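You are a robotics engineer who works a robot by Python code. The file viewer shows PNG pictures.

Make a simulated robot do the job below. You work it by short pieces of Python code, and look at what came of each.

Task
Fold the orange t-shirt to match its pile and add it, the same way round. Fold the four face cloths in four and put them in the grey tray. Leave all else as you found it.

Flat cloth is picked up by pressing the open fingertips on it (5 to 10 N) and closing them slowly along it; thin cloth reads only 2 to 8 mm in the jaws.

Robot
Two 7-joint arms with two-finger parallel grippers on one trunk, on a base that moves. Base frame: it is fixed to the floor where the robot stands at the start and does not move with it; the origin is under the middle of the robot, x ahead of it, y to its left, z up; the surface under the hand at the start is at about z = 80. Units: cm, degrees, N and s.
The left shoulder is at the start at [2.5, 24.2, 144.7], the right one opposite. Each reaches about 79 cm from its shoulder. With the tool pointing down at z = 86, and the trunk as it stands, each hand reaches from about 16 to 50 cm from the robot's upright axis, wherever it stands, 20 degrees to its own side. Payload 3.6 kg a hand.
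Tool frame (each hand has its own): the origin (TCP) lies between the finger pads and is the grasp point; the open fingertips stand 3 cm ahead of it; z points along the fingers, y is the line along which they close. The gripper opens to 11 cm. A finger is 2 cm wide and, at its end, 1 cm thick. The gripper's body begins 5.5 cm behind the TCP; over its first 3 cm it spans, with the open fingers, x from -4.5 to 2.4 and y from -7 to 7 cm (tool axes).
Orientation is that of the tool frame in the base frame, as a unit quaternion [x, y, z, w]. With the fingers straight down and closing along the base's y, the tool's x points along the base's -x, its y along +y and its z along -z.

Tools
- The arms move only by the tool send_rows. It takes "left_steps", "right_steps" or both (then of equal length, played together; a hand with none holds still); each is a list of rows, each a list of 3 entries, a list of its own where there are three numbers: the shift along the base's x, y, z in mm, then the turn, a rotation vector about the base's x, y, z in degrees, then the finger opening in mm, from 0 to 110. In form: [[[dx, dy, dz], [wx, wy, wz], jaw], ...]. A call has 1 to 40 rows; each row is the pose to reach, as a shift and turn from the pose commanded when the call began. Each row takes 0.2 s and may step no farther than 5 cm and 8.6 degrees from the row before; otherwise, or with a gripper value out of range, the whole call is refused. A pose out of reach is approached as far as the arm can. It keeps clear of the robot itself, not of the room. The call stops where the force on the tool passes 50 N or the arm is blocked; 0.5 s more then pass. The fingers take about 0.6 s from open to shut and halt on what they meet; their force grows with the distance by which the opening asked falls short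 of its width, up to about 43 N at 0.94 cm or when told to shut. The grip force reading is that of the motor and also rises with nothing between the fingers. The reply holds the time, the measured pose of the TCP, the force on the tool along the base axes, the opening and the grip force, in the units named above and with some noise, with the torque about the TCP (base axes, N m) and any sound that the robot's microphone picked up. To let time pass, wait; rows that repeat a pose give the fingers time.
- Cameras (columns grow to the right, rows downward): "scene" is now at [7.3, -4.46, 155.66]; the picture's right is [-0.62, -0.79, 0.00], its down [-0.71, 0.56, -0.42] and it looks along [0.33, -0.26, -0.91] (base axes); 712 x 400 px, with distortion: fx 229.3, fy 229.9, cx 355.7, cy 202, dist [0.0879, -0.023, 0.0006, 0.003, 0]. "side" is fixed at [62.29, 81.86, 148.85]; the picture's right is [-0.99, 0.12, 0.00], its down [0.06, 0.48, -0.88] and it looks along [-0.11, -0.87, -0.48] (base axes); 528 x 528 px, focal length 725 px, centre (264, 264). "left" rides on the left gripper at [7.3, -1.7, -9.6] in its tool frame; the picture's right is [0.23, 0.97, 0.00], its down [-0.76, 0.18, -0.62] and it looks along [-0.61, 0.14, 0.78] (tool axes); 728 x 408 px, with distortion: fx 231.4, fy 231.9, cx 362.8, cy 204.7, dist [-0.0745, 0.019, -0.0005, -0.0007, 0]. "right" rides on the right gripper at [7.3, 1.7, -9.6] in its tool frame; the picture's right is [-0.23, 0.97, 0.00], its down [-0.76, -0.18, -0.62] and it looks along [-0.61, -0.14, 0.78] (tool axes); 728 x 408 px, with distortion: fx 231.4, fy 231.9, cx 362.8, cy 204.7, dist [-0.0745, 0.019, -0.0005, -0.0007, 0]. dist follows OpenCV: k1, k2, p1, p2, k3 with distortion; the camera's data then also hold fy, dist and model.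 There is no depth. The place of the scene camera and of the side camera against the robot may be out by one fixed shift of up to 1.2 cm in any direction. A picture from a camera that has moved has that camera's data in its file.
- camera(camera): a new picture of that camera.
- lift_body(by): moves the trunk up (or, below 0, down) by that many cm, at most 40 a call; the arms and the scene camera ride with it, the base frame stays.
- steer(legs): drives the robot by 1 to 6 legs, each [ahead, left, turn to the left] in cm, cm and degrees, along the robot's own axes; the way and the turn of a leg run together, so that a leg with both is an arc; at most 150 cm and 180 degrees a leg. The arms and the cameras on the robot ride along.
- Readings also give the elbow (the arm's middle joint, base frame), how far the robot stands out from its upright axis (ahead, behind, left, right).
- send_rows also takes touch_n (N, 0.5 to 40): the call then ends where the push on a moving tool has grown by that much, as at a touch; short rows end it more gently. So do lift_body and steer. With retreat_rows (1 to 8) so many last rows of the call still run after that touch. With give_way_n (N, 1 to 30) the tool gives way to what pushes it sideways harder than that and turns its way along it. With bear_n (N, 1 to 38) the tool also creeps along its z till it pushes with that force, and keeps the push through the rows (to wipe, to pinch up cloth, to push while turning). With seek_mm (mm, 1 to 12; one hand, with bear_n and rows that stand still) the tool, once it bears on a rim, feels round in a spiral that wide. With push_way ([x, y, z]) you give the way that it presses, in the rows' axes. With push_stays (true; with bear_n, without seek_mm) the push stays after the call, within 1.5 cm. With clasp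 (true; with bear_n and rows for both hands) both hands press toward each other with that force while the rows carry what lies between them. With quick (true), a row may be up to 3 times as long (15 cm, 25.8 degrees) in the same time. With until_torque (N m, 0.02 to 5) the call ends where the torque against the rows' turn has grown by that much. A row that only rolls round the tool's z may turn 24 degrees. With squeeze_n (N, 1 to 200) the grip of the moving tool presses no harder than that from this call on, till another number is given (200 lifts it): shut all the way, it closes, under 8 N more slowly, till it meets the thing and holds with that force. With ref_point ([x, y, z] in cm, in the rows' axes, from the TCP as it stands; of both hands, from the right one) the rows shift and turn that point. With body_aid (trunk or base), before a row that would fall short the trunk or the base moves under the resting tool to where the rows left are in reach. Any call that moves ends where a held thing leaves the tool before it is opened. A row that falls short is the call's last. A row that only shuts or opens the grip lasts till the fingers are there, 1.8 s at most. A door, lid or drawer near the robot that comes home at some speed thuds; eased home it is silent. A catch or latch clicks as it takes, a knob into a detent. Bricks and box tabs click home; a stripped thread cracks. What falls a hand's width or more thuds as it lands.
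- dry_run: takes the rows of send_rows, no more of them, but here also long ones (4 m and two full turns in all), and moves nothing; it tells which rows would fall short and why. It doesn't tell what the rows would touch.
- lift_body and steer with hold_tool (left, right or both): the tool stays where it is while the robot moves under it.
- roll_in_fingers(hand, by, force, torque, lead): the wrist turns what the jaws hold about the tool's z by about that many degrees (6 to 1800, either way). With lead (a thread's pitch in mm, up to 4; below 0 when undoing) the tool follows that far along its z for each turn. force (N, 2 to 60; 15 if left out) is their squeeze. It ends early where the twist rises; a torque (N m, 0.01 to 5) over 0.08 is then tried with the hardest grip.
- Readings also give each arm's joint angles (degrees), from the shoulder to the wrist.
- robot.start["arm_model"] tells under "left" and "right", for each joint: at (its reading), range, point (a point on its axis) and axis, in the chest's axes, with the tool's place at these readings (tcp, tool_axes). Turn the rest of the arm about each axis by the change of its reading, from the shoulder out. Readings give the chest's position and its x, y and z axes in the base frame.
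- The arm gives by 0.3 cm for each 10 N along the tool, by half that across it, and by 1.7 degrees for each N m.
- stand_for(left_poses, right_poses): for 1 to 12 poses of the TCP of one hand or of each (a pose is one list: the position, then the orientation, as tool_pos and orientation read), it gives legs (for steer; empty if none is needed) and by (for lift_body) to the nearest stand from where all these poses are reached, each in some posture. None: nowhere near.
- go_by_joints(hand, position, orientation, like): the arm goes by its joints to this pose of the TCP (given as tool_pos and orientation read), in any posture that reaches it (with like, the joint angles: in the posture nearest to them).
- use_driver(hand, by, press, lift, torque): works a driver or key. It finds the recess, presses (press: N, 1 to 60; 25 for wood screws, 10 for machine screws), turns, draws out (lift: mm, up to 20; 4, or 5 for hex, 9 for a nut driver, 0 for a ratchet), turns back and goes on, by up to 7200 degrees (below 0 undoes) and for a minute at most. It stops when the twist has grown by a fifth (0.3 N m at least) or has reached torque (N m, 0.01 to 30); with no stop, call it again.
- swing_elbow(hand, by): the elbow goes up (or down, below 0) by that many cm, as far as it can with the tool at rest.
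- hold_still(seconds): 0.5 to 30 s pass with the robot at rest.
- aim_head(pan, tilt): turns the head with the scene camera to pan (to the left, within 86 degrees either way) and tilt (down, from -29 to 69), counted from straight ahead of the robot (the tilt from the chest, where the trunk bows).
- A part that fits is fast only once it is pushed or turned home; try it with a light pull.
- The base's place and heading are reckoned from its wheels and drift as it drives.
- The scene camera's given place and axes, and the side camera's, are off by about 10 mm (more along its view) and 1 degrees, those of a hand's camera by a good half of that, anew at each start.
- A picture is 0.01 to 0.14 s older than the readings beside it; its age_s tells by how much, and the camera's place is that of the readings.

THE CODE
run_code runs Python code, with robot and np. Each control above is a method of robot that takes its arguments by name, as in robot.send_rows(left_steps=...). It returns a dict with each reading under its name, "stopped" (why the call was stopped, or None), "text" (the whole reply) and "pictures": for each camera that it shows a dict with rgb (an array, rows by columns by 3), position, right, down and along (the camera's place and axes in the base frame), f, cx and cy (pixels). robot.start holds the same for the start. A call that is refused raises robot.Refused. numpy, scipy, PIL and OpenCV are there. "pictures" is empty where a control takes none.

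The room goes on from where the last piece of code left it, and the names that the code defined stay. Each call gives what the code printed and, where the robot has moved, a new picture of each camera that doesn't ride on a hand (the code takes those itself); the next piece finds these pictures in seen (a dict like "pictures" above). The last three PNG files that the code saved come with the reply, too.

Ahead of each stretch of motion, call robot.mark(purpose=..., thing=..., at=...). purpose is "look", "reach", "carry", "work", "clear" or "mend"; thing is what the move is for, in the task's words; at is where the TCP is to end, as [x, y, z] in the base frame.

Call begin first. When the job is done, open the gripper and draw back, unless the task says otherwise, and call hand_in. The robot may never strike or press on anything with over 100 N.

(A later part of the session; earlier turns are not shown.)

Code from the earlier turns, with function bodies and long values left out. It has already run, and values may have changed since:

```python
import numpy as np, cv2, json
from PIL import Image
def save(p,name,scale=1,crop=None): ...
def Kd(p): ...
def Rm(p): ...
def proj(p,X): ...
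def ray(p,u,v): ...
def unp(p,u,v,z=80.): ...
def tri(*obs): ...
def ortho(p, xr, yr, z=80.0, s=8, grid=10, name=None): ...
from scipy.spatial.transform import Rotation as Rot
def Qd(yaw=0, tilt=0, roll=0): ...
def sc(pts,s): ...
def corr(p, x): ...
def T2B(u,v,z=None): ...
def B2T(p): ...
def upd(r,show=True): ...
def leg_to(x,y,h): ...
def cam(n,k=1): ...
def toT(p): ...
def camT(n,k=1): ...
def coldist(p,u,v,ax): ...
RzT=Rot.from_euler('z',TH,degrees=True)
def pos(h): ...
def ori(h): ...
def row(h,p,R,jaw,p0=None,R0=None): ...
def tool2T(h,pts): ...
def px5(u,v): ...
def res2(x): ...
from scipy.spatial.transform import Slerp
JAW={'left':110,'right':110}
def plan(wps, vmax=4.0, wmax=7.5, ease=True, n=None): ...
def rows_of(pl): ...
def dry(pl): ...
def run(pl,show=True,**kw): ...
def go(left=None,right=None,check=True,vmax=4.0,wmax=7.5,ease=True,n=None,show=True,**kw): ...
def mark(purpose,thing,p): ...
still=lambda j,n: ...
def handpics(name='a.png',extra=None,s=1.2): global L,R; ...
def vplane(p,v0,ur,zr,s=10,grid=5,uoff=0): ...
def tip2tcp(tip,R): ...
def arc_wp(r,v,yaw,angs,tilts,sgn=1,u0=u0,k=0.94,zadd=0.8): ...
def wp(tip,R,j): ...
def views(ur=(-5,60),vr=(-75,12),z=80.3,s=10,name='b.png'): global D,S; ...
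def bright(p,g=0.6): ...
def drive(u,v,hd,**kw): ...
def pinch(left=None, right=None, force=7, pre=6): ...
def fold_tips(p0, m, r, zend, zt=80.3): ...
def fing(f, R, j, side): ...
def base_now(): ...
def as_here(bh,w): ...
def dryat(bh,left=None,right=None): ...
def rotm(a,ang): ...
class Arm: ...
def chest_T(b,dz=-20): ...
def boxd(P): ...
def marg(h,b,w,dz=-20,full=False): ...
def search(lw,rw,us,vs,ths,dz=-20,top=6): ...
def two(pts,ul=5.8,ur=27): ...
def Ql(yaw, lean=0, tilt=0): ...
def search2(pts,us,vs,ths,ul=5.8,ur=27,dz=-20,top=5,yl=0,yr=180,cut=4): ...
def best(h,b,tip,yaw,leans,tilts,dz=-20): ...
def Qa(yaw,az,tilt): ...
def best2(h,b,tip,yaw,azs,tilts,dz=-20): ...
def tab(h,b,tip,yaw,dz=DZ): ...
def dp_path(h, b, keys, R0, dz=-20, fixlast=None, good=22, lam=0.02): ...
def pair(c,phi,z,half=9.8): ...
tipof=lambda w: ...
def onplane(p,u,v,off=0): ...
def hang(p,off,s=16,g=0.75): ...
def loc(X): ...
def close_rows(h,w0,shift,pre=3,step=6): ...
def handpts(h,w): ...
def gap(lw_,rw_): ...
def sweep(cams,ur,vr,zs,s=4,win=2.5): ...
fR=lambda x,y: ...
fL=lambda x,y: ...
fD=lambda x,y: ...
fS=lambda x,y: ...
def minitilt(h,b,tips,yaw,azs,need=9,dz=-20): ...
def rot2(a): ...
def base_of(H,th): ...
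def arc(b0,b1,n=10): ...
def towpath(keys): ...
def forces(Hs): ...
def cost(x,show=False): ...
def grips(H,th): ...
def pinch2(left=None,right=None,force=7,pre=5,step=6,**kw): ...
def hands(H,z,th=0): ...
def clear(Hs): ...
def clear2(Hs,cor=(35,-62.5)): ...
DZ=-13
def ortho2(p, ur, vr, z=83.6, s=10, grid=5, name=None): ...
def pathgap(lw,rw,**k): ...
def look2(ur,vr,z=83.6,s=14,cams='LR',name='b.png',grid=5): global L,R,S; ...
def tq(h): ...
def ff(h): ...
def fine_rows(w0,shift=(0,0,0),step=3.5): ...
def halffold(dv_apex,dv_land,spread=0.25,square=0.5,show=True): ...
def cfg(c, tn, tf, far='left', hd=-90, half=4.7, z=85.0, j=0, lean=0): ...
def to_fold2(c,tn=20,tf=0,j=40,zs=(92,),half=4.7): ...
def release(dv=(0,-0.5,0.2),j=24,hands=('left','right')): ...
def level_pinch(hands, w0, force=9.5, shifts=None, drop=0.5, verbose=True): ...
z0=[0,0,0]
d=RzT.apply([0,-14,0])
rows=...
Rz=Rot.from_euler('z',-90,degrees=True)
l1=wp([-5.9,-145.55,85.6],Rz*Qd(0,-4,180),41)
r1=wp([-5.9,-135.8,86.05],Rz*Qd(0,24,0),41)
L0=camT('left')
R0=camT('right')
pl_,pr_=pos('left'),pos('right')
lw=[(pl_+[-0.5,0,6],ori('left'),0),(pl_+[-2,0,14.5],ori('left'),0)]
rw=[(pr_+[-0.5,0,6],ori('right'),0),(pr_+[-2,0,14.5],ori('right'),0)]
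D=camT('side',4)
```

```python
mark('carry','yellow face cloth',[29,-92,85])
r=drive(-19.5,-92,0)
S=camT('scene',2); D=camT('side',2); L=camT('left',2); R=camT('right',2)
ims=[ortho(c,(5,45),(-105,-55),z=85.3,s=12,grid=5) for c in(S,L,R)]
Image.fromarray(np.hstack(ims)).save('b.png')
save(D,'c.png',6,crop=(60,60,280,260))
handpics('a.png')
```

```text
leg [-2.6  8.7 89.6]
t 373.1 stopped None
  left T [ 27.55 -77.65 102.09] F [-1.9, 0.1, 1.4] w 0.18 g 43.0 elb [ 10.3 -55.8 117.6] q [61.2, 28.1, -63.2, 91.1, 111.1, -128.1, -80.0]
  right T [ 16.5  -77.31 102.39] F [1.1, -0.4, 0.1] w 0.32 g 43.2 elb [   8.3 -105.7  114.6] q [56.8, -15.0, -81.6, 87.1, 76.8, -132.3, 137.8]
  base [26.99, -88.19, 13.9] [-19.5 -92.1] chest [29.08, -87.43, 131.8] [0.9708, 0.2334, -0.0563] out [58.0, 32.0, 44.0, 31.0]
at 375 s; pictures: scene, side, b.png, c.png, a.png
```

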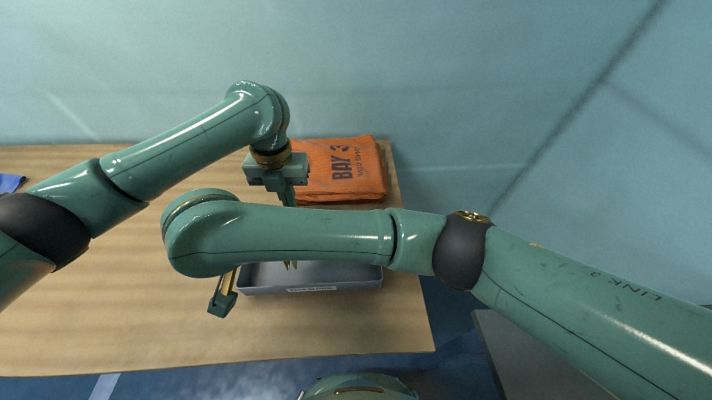

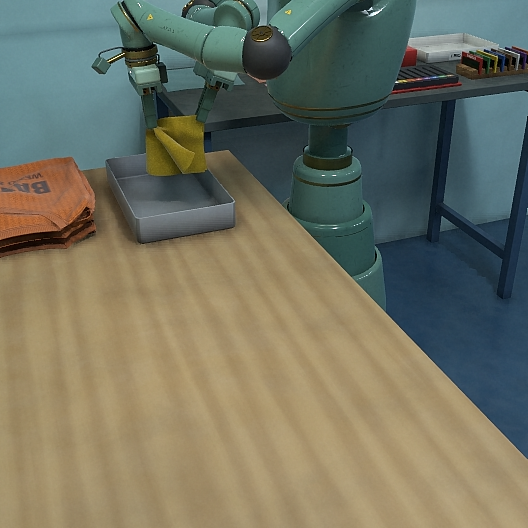

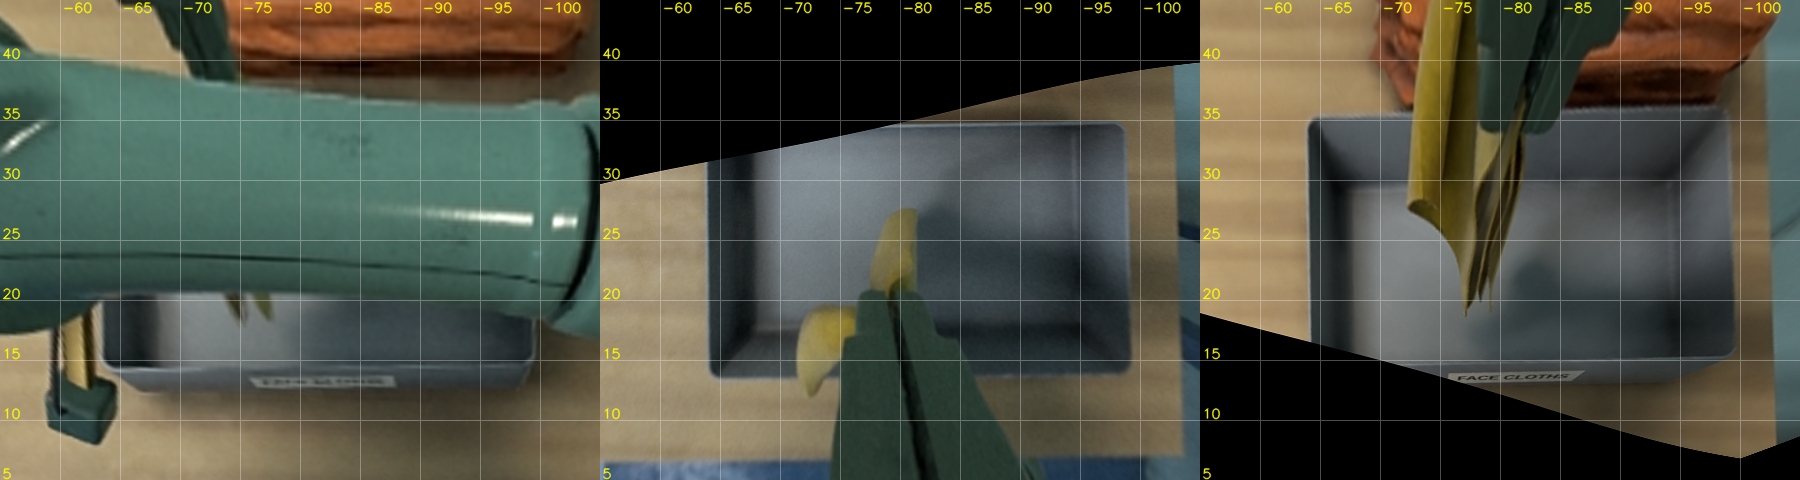

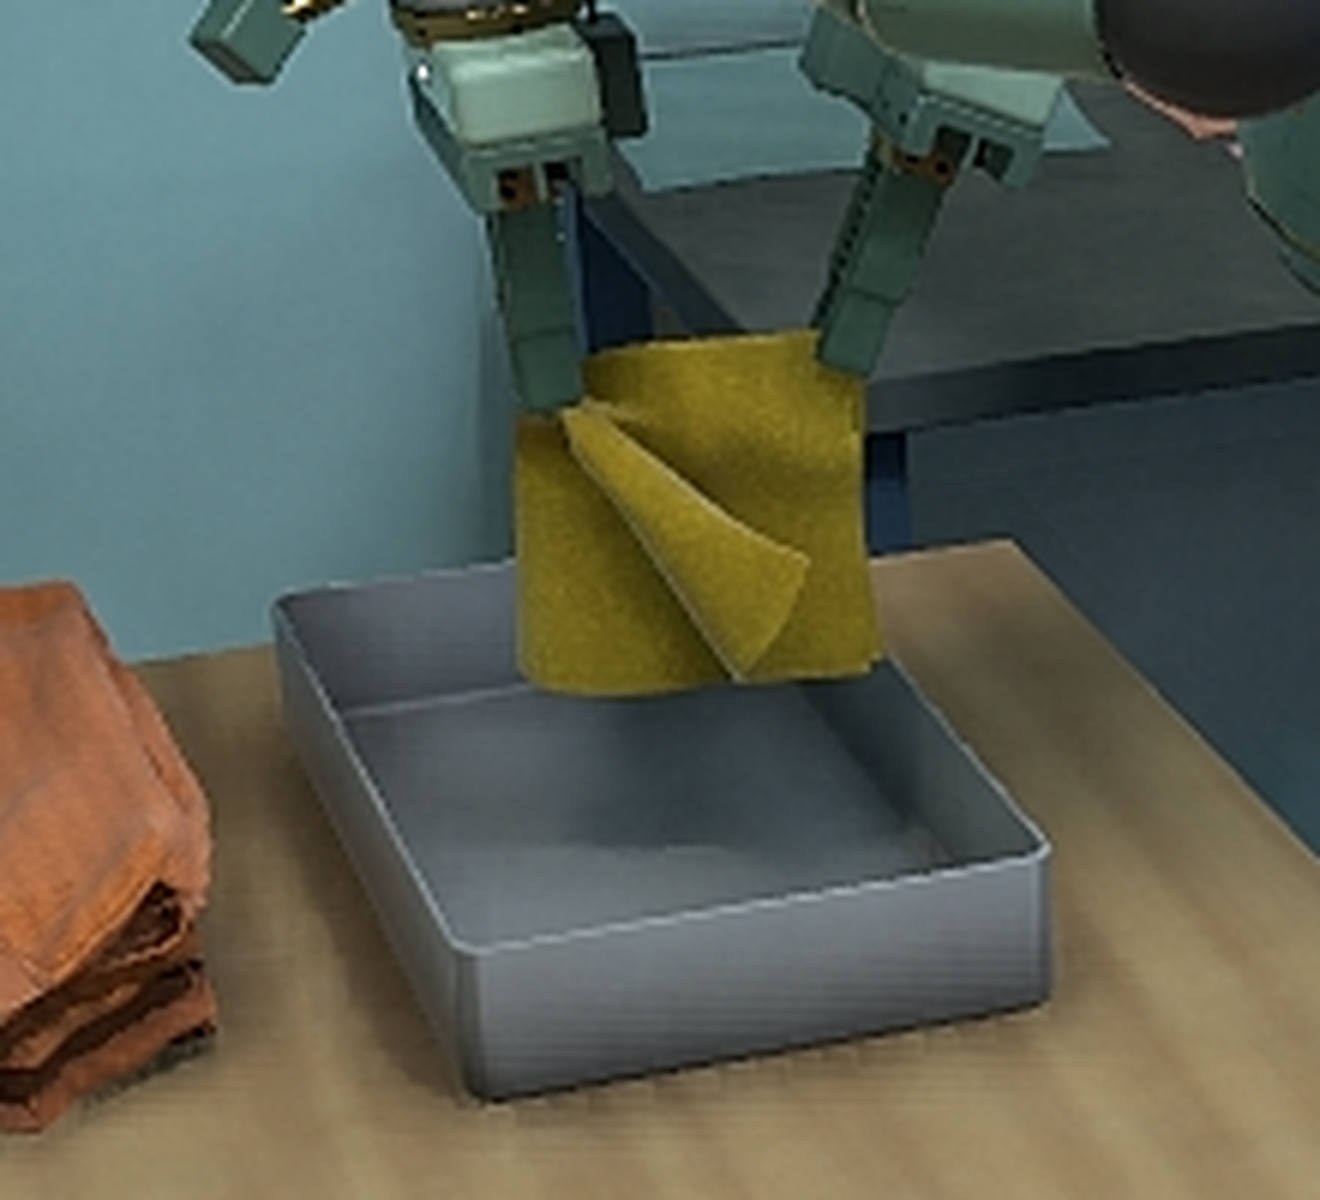

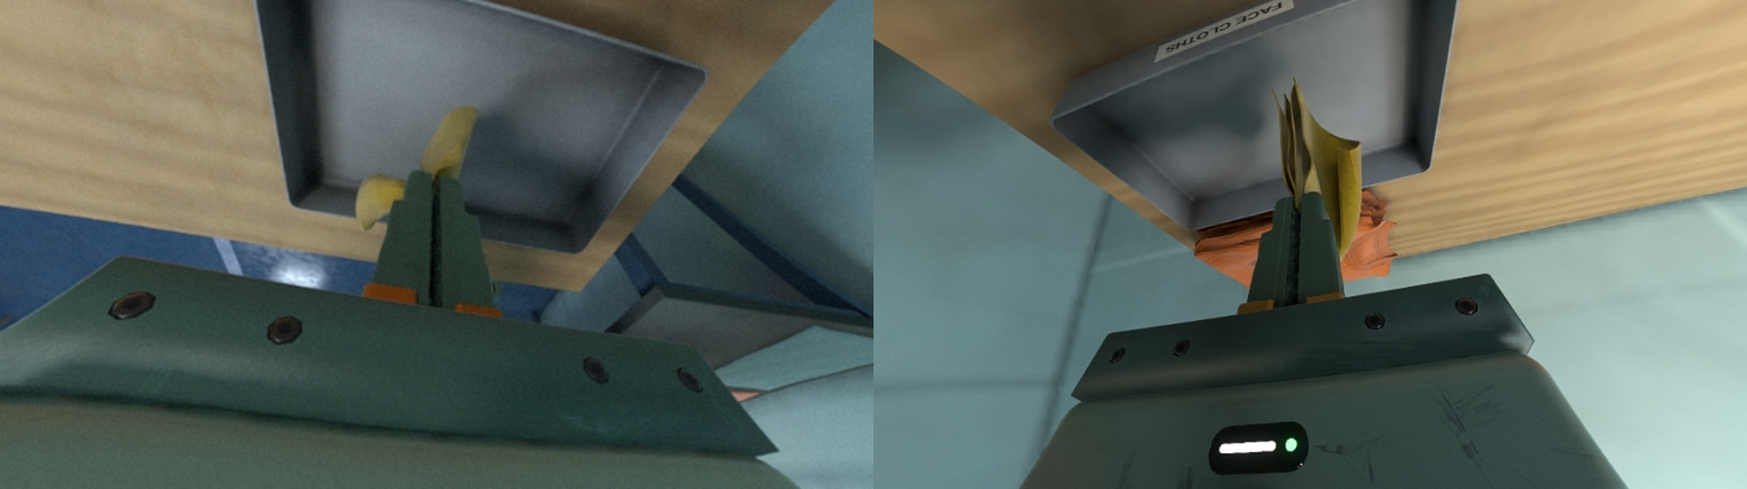

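```python
def laypath(uc_shift,v_land,zf=80.45,d=-1,top=None):
    tl=tipof((pos('left'),ori('left'),0)); tr=tipof((pos('right'),ori('right'),0)); dz=tr[2]-tl[2]; dv=tr[1]-tl[1]
    prof=[(-12.6,12.6),(-10.6,10.2),(-7,6.5),(-3,3.1),(0,1.25)]
    lw=[wp([tl[0]+uc_shift,v_land+d*a,zf+h],ori('left'),0) for a,h in prof]
    rw=[wp([tr[0]+uc_shift,v_land+d*a+dv*0.3,zf+h+dz],ori('right'),0) for a,h in prof]
    return lw,rw
lw,rw=laypath(1.7,-93.8)
b=base_now(); print([round(marg('right',b,w,DZ)) for w in rw],[round(marg('left',b,w,DZ)) for w in lw])
r=go(left=lw,right=rw,vmax=2.8)
D=camT('side',3); save(D,'c.png',7,crop=(90,100,260,250))
handpics('a.png')
```

```text
[16, 20, 26, 32, 37] [40, 34, 24, 12, 4]
t 378.5 stopped None
  left T [ 29.19 -93.84  84.67] F [-1.4, 0.2, 2.0] w 0.18 g 43.3 elb [  9.2 -77.5 114.4] q [55.6, -12.3, -66.3, 29.5, 74.3, -90.2, -113.4]
  right T [ 18.25 -93.6   84.98] F [0.4, -0.6, 0.9] w 0.32 g 43.5 elb [   5.6 -121.1  109.3] q [47.2, 13.8, -93.1, 93.3, 48.3, -95.0, 118.6]
  base [26.99, -88.19, 13.9] [-19.5 -92.1] chest [29.07, -87.48, 131.81] [0.971, 0.2326, -0.056] out [60.0, 32.0, 30.0, 34.0]
   {"left joints allow a turn about the tool's z of": [60.0, -290.0], "right joints allow a turn about the tool's z of": [100.0, -320.0]}
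at 379 s; pictures: scene, side, c.png, a.png
```

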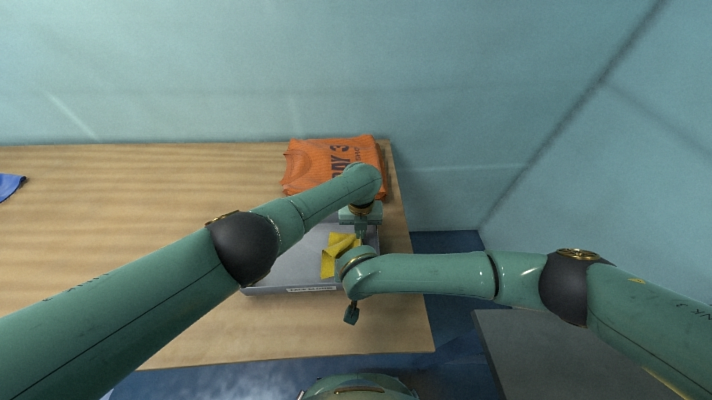

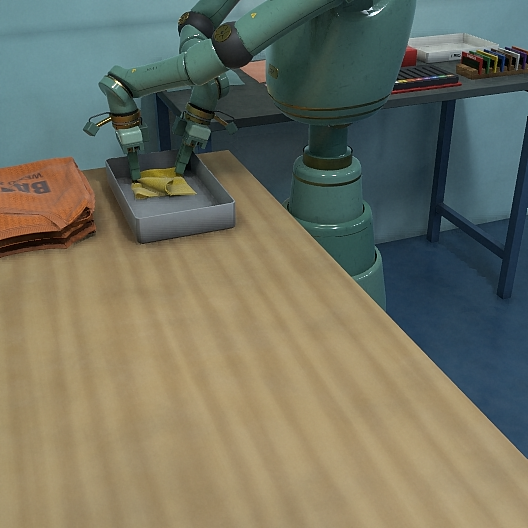

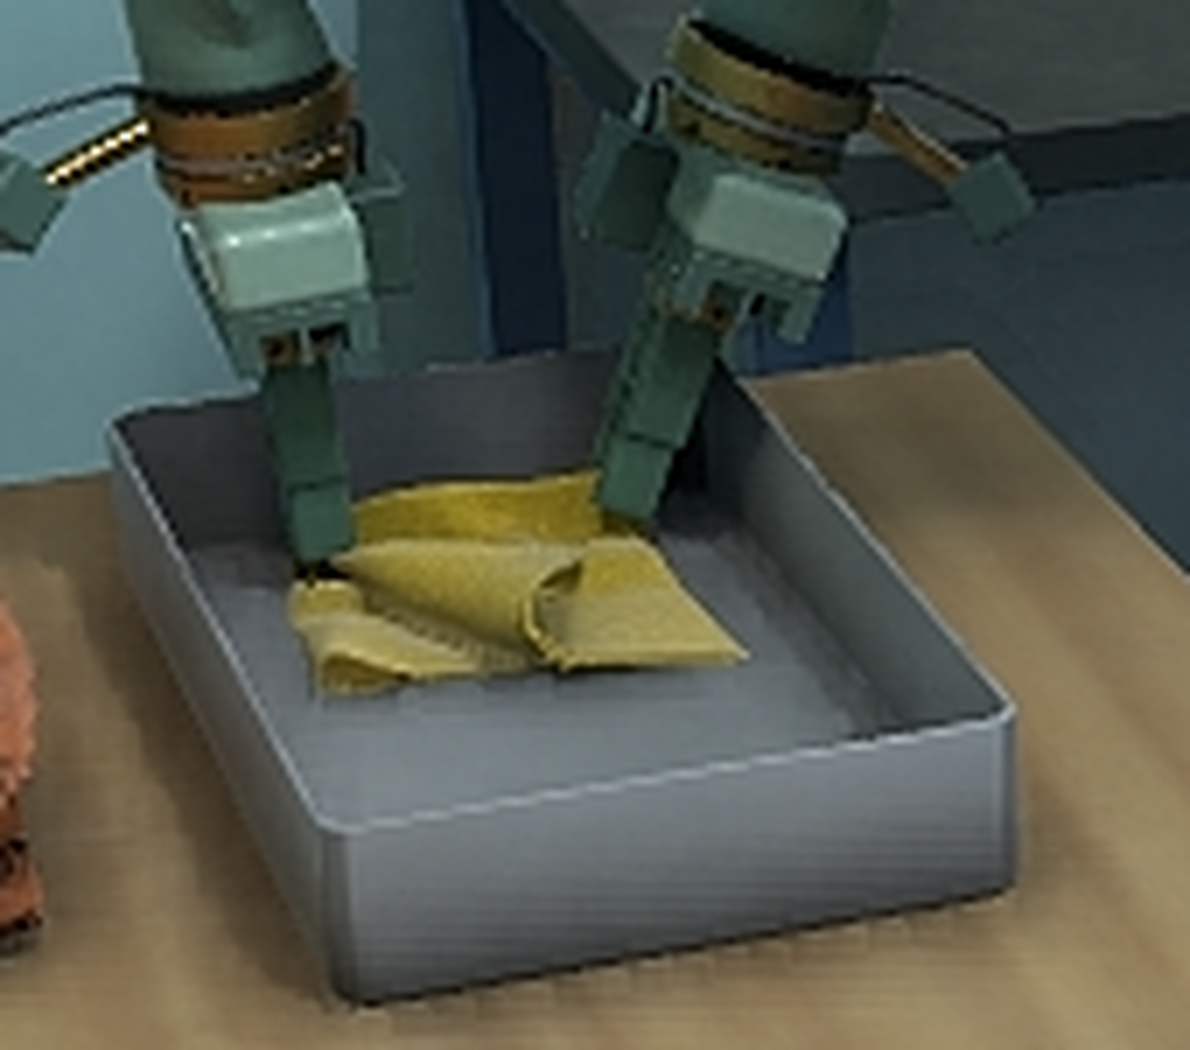

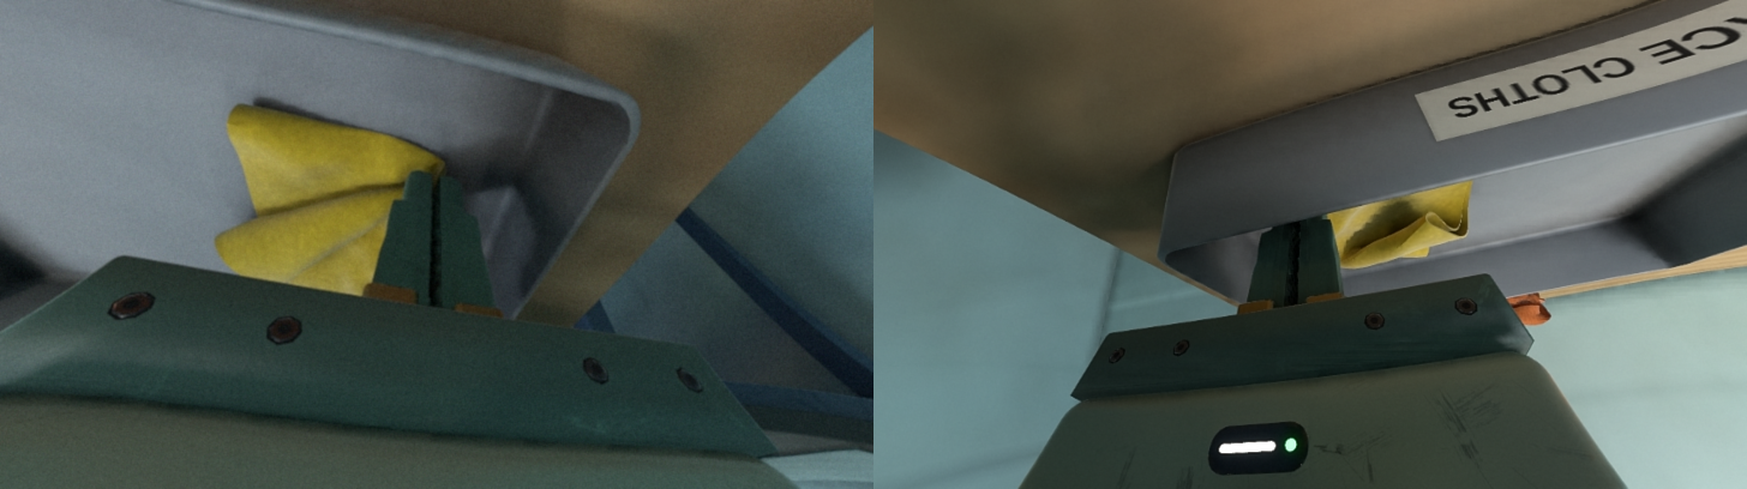

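```python
mark('clear','yellow face cloth',[29,-88,93])
r=release(dv=(0,-0.4,0.2),j=22,hands=('left',))
pl_=pos('left')
r=go(left=[(pl_+[0,0,4],ori('left'),24),(pl_+[0,5,8],ori('left'),24)],vmax=3.2)
D=camT('side',3); save(D,'c.png',7,crop=(90,100,260,250))
L=camT('left',2); S=camT('scene',2)
ims=[ortho(c,(12,38),(-100,-72),z=81.2,s=24,grid=2) for c in(S,L)]
Image.fromarray(np.hstack(ims)).save('b.png')
handpics('a.png')
```

```text
t 381.3 stopped None
  left T [ 29.21 -89.2   92.95] F [-1.1, 0.1, 1.5] w 2.48 g 0.0 elb [ 10.4 -68.5 113.3] q [54.7, 4.1, -61.4, 63.6, 86.8, -115.6, -92.9]
  right T [ 18.24 -93.63  84.97] F [-0.2, -0.5, 1.1] w 0.32 g 43.1 elb [   5.6 -121.1  109.3] q [47.2, 13.8, -93.1, 93.3, 48.4, -95.0, 118.6]
  base [26.99, -88.19, 13.9] [-19.5 -92.1] chest [29.05, -87.49, 131.79] [0.971, 0.2326, -0.056] out [60.0, 32.0, 32.0, 34.0]
   {"left joints allow a turn about the tool's z of": [70.0, -270.0]}
at 381 s; pictures: scene, side, c.png, b.png, a.png
```

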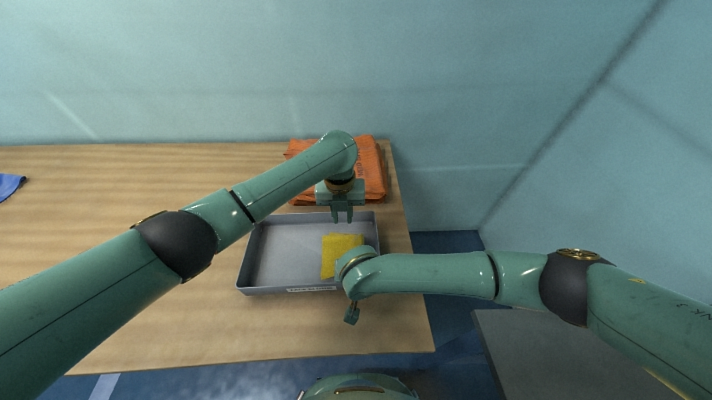

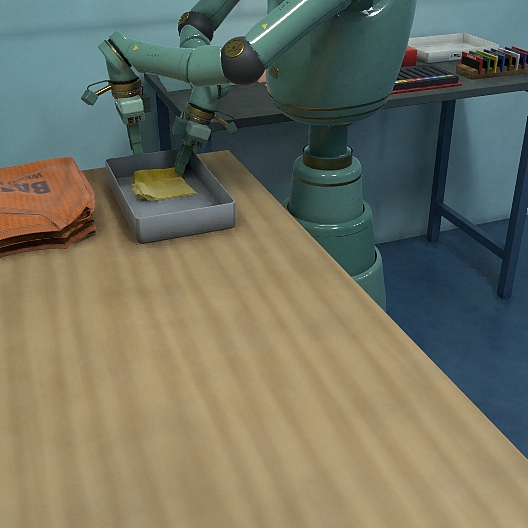

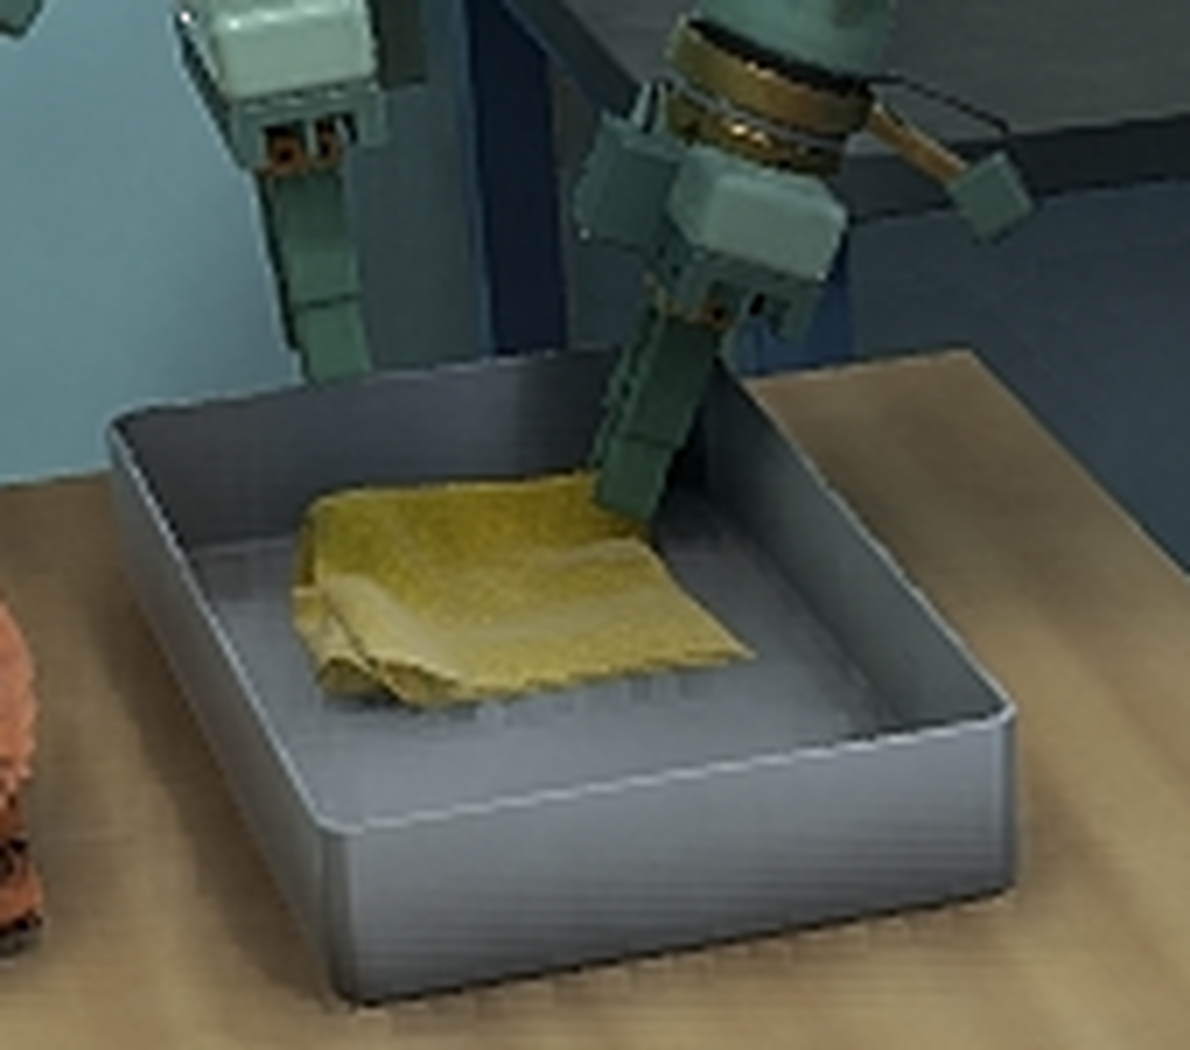

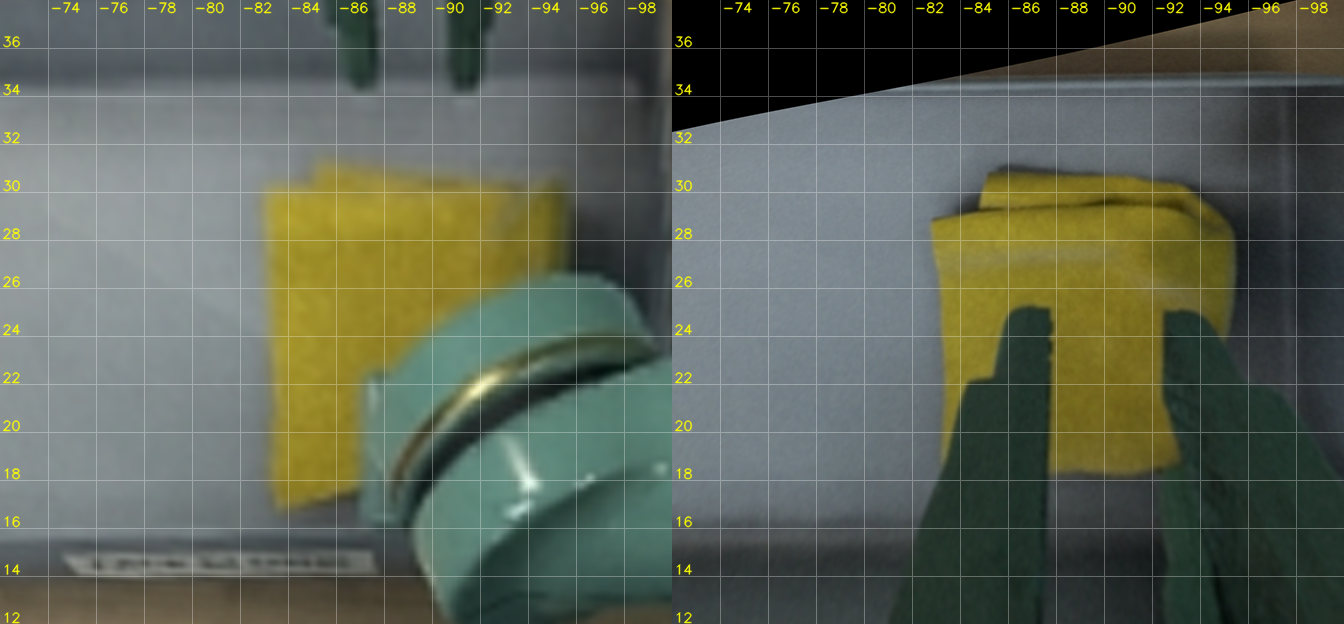

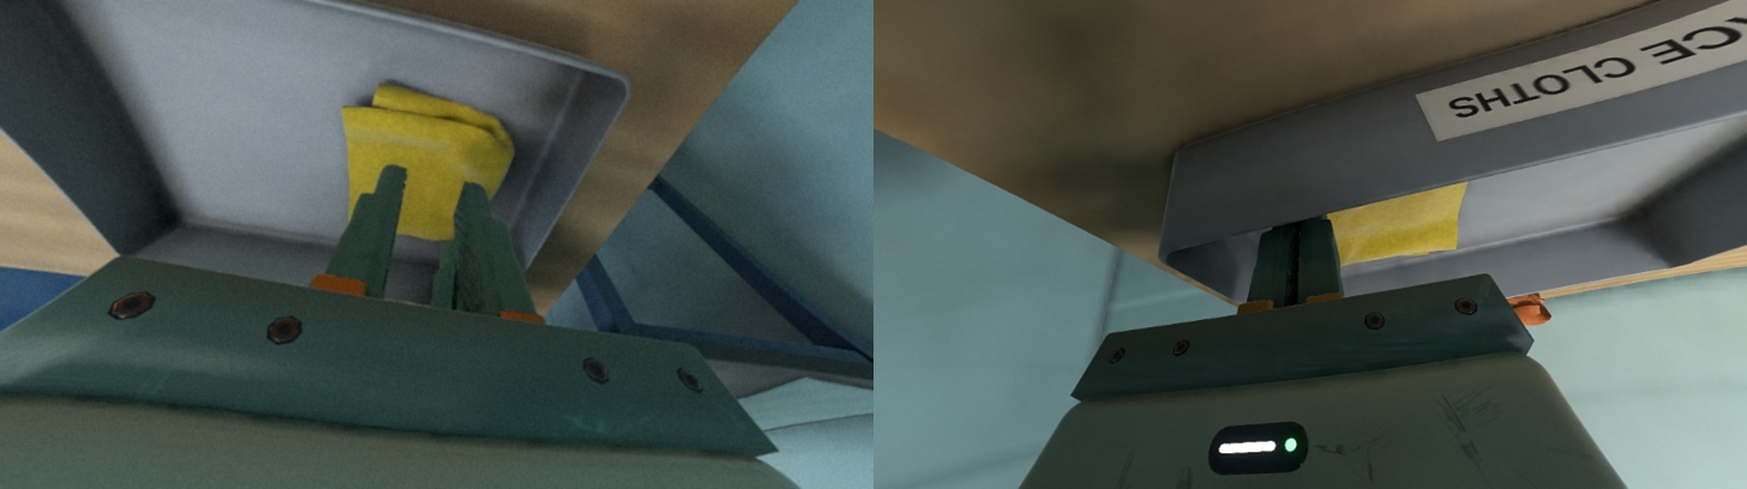

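```python
print(pos('left'),pos('right'),base_now(),JAW)
```

```text
[ 29.20901419 -89.20032914  92.95      ] [ 18.24229948 -93.6322552   84.97      ] [-19.48990163 -92.13148903  -0.5       ] {'left': np.float64(24.0), 'right': np.float64(0.0)}
at 381 s; pictures: none, as the robot has not moved
```

```python
p=pos('right')
mark('clear','yellow face cloth',[p[0]-2,p[1],95])
r=go(right=[(p+np.array([0,-0.4,0.2]),ori('right'),22),(p+np.array([0.3,-0.4,3.0]),ori('right'),24),(p+np.array([0,0,10]),ori('right'),28)],show=True)
look2((8,40),(-104,-60),z=81.5,s=12,cams='LRS')
```

```text
t 382.7 stopped None
  left T [ 29.26 -89.18  92.91] F [-1.1, 0.4, 1.5] w 2.48 g 0.0 elb [ 10.4 -68.6 113.4] q [54.7, 4.0, -61.5, 63.2, 86.7, -115.5, -93.2]
  right T [ 18.23 -93.61  95.  ] F [0.2, -0.3, 0.0] w 2.71 g 0.1 elb [   8.1 -122.3  112.4] q [54.0, 16.0, -87.4, 108.8, 65.6, -114.7, 127.8]
  base [26.99, -88.19, 13.9] [-19.5 -92.1] chest [29.06, -87.48, 131.83] [0.971, 0.2326, -0.0559] out [60.0, 32.0, 31.0, 35.0]
   {"right joints allow a turn about the tool's z of": [80.0, -330.0]}
at 383 s; pictures: scene, side, b.png
```

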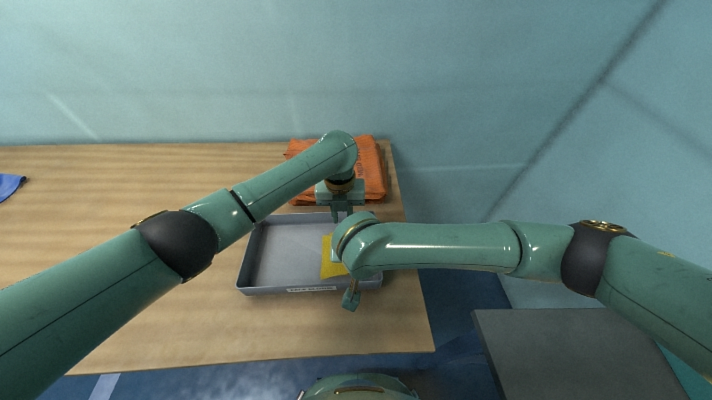

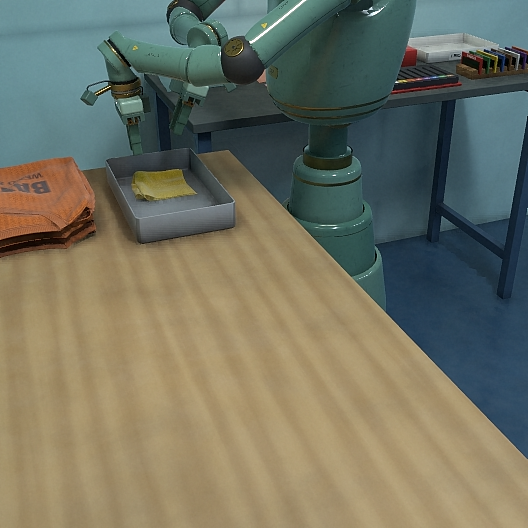

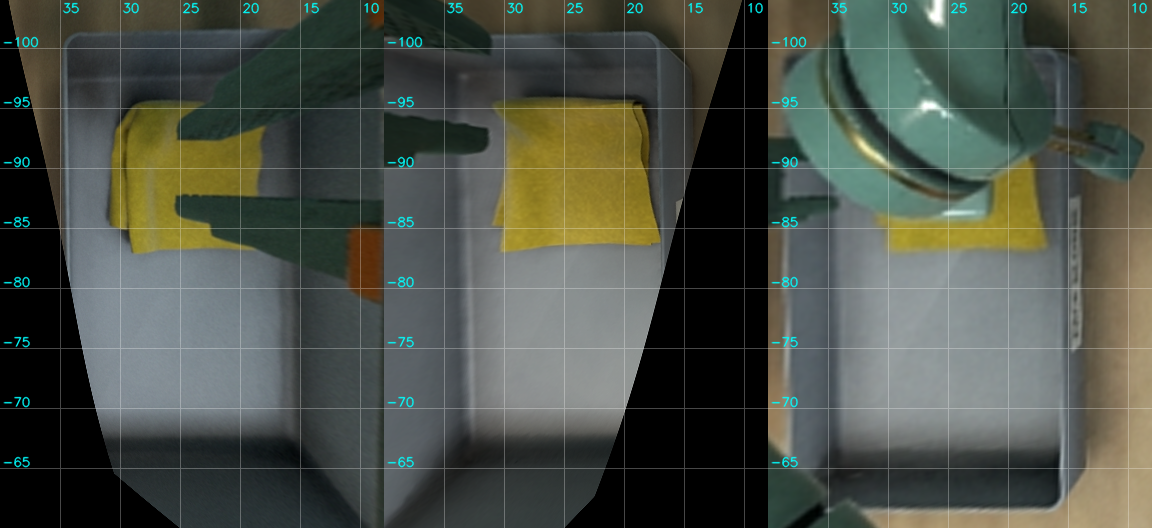

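```python
DZ=-13
cu,cv=-34.3,-134.0
for bu in(-23.5,-28,-31,-34,-37):
    b=(bu,-99.5,-90)
    out=[]
    for dv,h in((0,0),(2,12.2),(-10.8,1)):
        out.append((round(marg('left',b,wp([cu+11,cv+dv,85+h],Qd(180),0),DZ)),round(marg('right',b,wp([cu-11,cv+dv,85+h],Qd(0),0),DZ))))
    for z in(85,99.5):
        l,r_=cfg((cu,-139.5),24,-4,z=z,half=5.4)
        out.append((round(marg('left',b,l,DZ)),round(marg('right',b,r_,DZ))))
    print(bu,out)
```

```text
-23.5 [(35, 33), (33, 14), (29, 52), (-1, 27), (10, 7)]
-28 [(43, 35), (27, 16), (36, 50), (10, 31), (20, 13)]
-31 [(42, 36), (24, 18), (41, 48), (16, 34), (26, 17)]
-34 [(39, 39), (21, 20), (44, 45), (21, 34), (31, 21)]
-37 [(37, 41), (18, 23), (47, 42), (26, 32), (37, 20)]
at 383 s; pictures: none, as the robot has not moved
```

```python
mark('reach','pink face cloth',[-34,-134,93])
r=drive(-31,-99.5,-90)
look2((-60,12),(-180,-112),z=85,s=8,cams='LRS')
```

```text
leg [ -3.2 -14.8 -89.5]
t 386.9 stopped None
  left T [ -27.51 -147.69   92.92] F [0.3, 0.9, 1.5] w 2.48 g 0.1 elb [  -7.1 -128.5  113.4] q [54.7, 4.0, -61.5, 63.2, 86.7, -115.5, -93.2]
  right T [ -32.06 -136.73   94.95] F [-0.4, -0.1, 0.1] w 2.71 g 0.0 elb [ -60.9 -126.8  112.4] q [53.9, 16.0, -87.4, 108.7, 65.6, -114.7, 127.8]
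  base [18.04, -97.45, -75.7] [-30.5 -98.9] chest [18.31, -99.78, 131.82] [0.2427, -0.9685, -0.0564] out [60.0, 32.0, 31.0, 35.0]
at 387 s; pictures: scene, side, b.png
```

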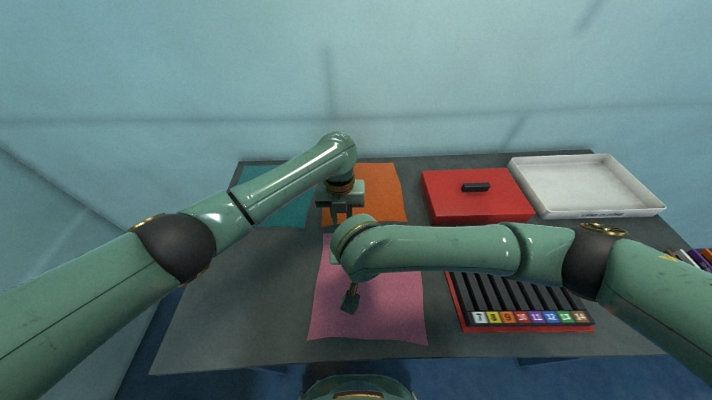

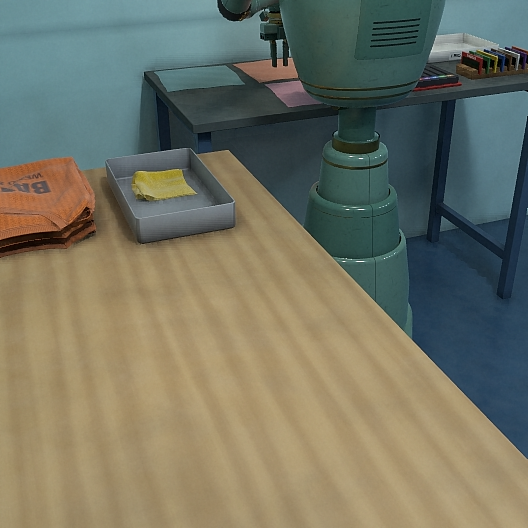

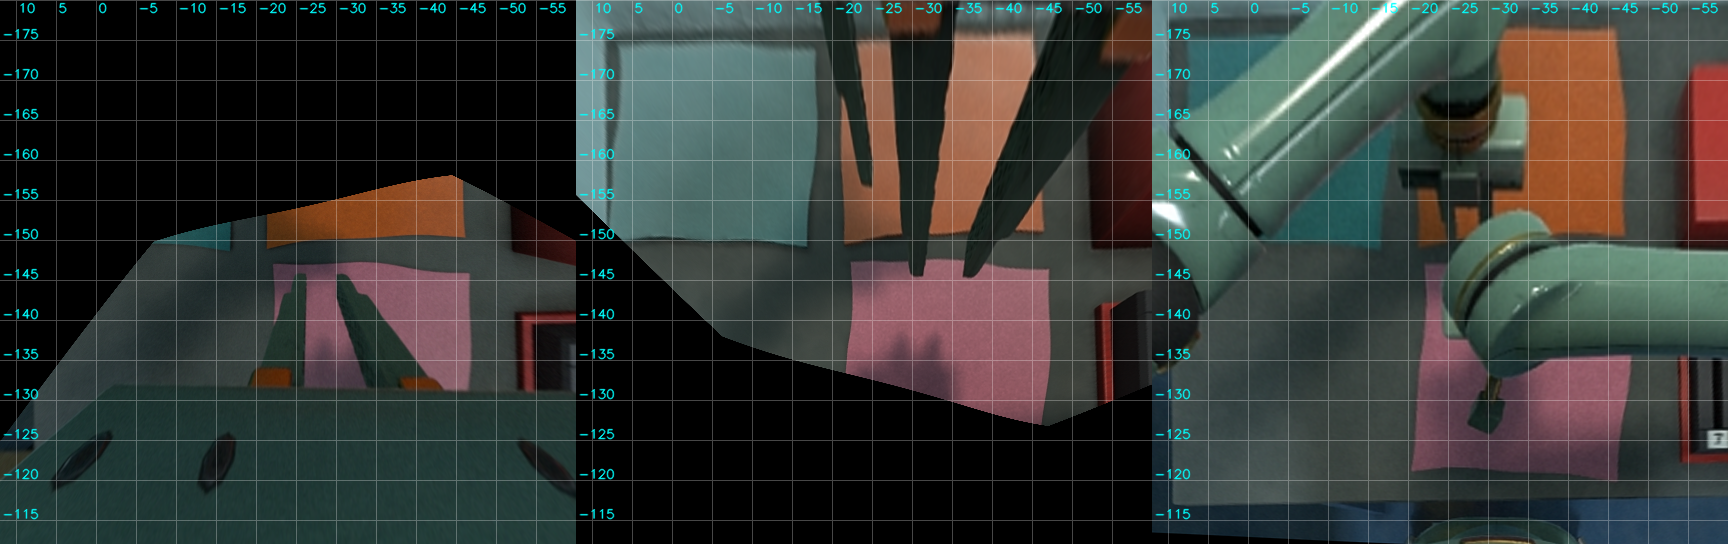

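```python
def from_fold2(tl,tr,j=42):
    pl_,pr_=pos('left'),pos('right'); l1=wp(tl,Qd(180),j); r1=wp(tr,Qd(0),j)
    lw=[(0.5*(pl_+l1[0])+[2,-1,1.5],Slerp([0,1],Rot.concatenate([ori('left'),l1[1]]))(0.5),34),l1]
    rw=[(0.5*(pr_+r1[0])+[-2,2,1.5],Slerp([0,1],Rot.concatenate([ori('right'),r1[1]]))(0.5),34),r1]
    return lw,rw
lw,rw=from_fold2([-23.0,-133.6,91],[-45.1,-132.8,91])
print(pathgap(lw,rw),gap((pos('left'),ori('left'),24),(pos('right'),ori('right'),28)))
mark('reach','pink face cloth',[-23,-133.6,88])
r=go(left=lw,right=rw)
look2((-52,-16),(-152,-116),z=85,s=16,cams='LRS')
```

```text
6.0 5.940599702515452
t 391.1 stopped None
  left T [ -23.06 -133.53   94.04] F [0.2, 0.9, 1.1] w 4.09 g 0.0 elb [   4.1 -123.5  110.4] q [44.7, 25.1, -70.5, 109.9, 90.5, -122.8, 26.5]
  right T [ -45.15 -132.76   93.99] F [-0.4, 0.3, 0.3] w 4.21 g 0.1 elb [ -72.6 -125.3  118.7] q [63.1, 39.3, -92.6, 116.5, 89.3, -97.9, 19.6]
  base [18.05, -97.45, -75.7] [-30.5 -98.9] chest [18.31, -99.67, 131.89] [0.2434, -0.9683, -0.0555] out [40.0, 32.0, 42.0, 48.0]
   {"left joints allow a turn about the tool's z of": [200.0, -140.0], "right joints allow a turn about the tool's z of": [150.0, -190.0]}
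at 391 s; pictures: scene, side, b.png
```

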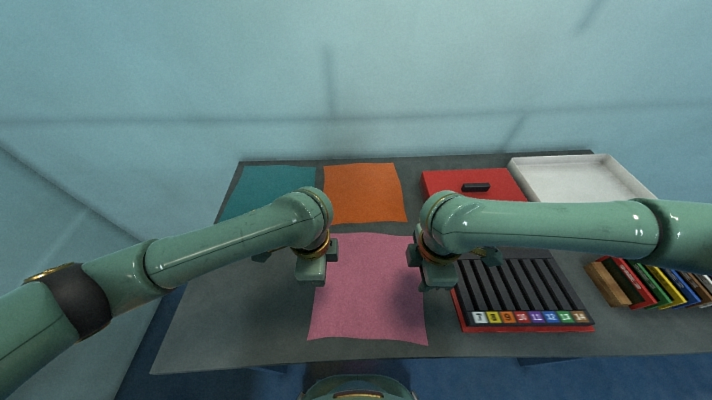

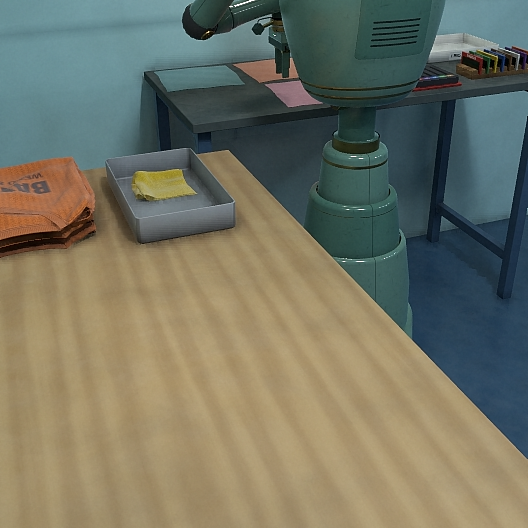

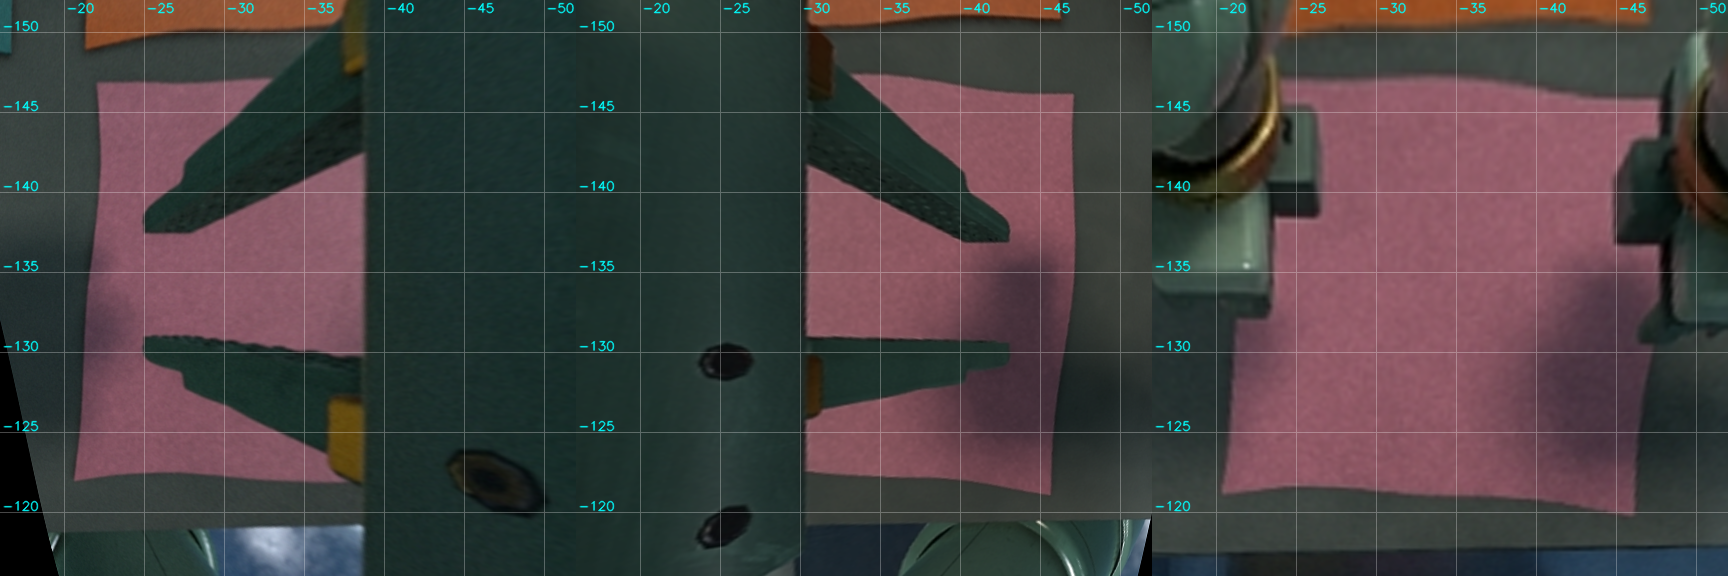

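```python
mark('reach','pink face cloth',[-23.1,-133.85,88])
r=go(left=[wp([-23.1,-133.85,85.6],Qd(180),42)],right=[wp([-45.5,-133.05,85.8],Qd(0),42)],show=False)
print(pos('left'),pos('right'),ff('left'),ff('right'))
mark('work','pink face cloth',[-23.1,-133.85,88])
r=level_pinch(('left','right'),42,force=9)
print(pos('left'),pos('right'))
handpics()
```

```text
[ -23.14759611 -133.80098112   88.56      ] [ -45.5291951  -133.03070413   88.81      ] [0.43978888 0.50654293 1.1       ] [-0.21596798  0.36518191  0.3       ]
left Fz 6.0 share -0.83 turn -0.38 z 87.97
right Fz 9.8 share 0.14 turn 0.0 z 88.18
stopped stopped in row 6 (left hand): the held thing left the tool; the commanded pose is now the measured one [('left', 2.69, 0.2), ('right', 2.83, 0.2)] t 396.4
[ -23.15754371 -133.83972445   87.97      ] [ -45.42265096 -133.05806002   88.22      ]
at 396 s; pictures: scene, side, a.png
```

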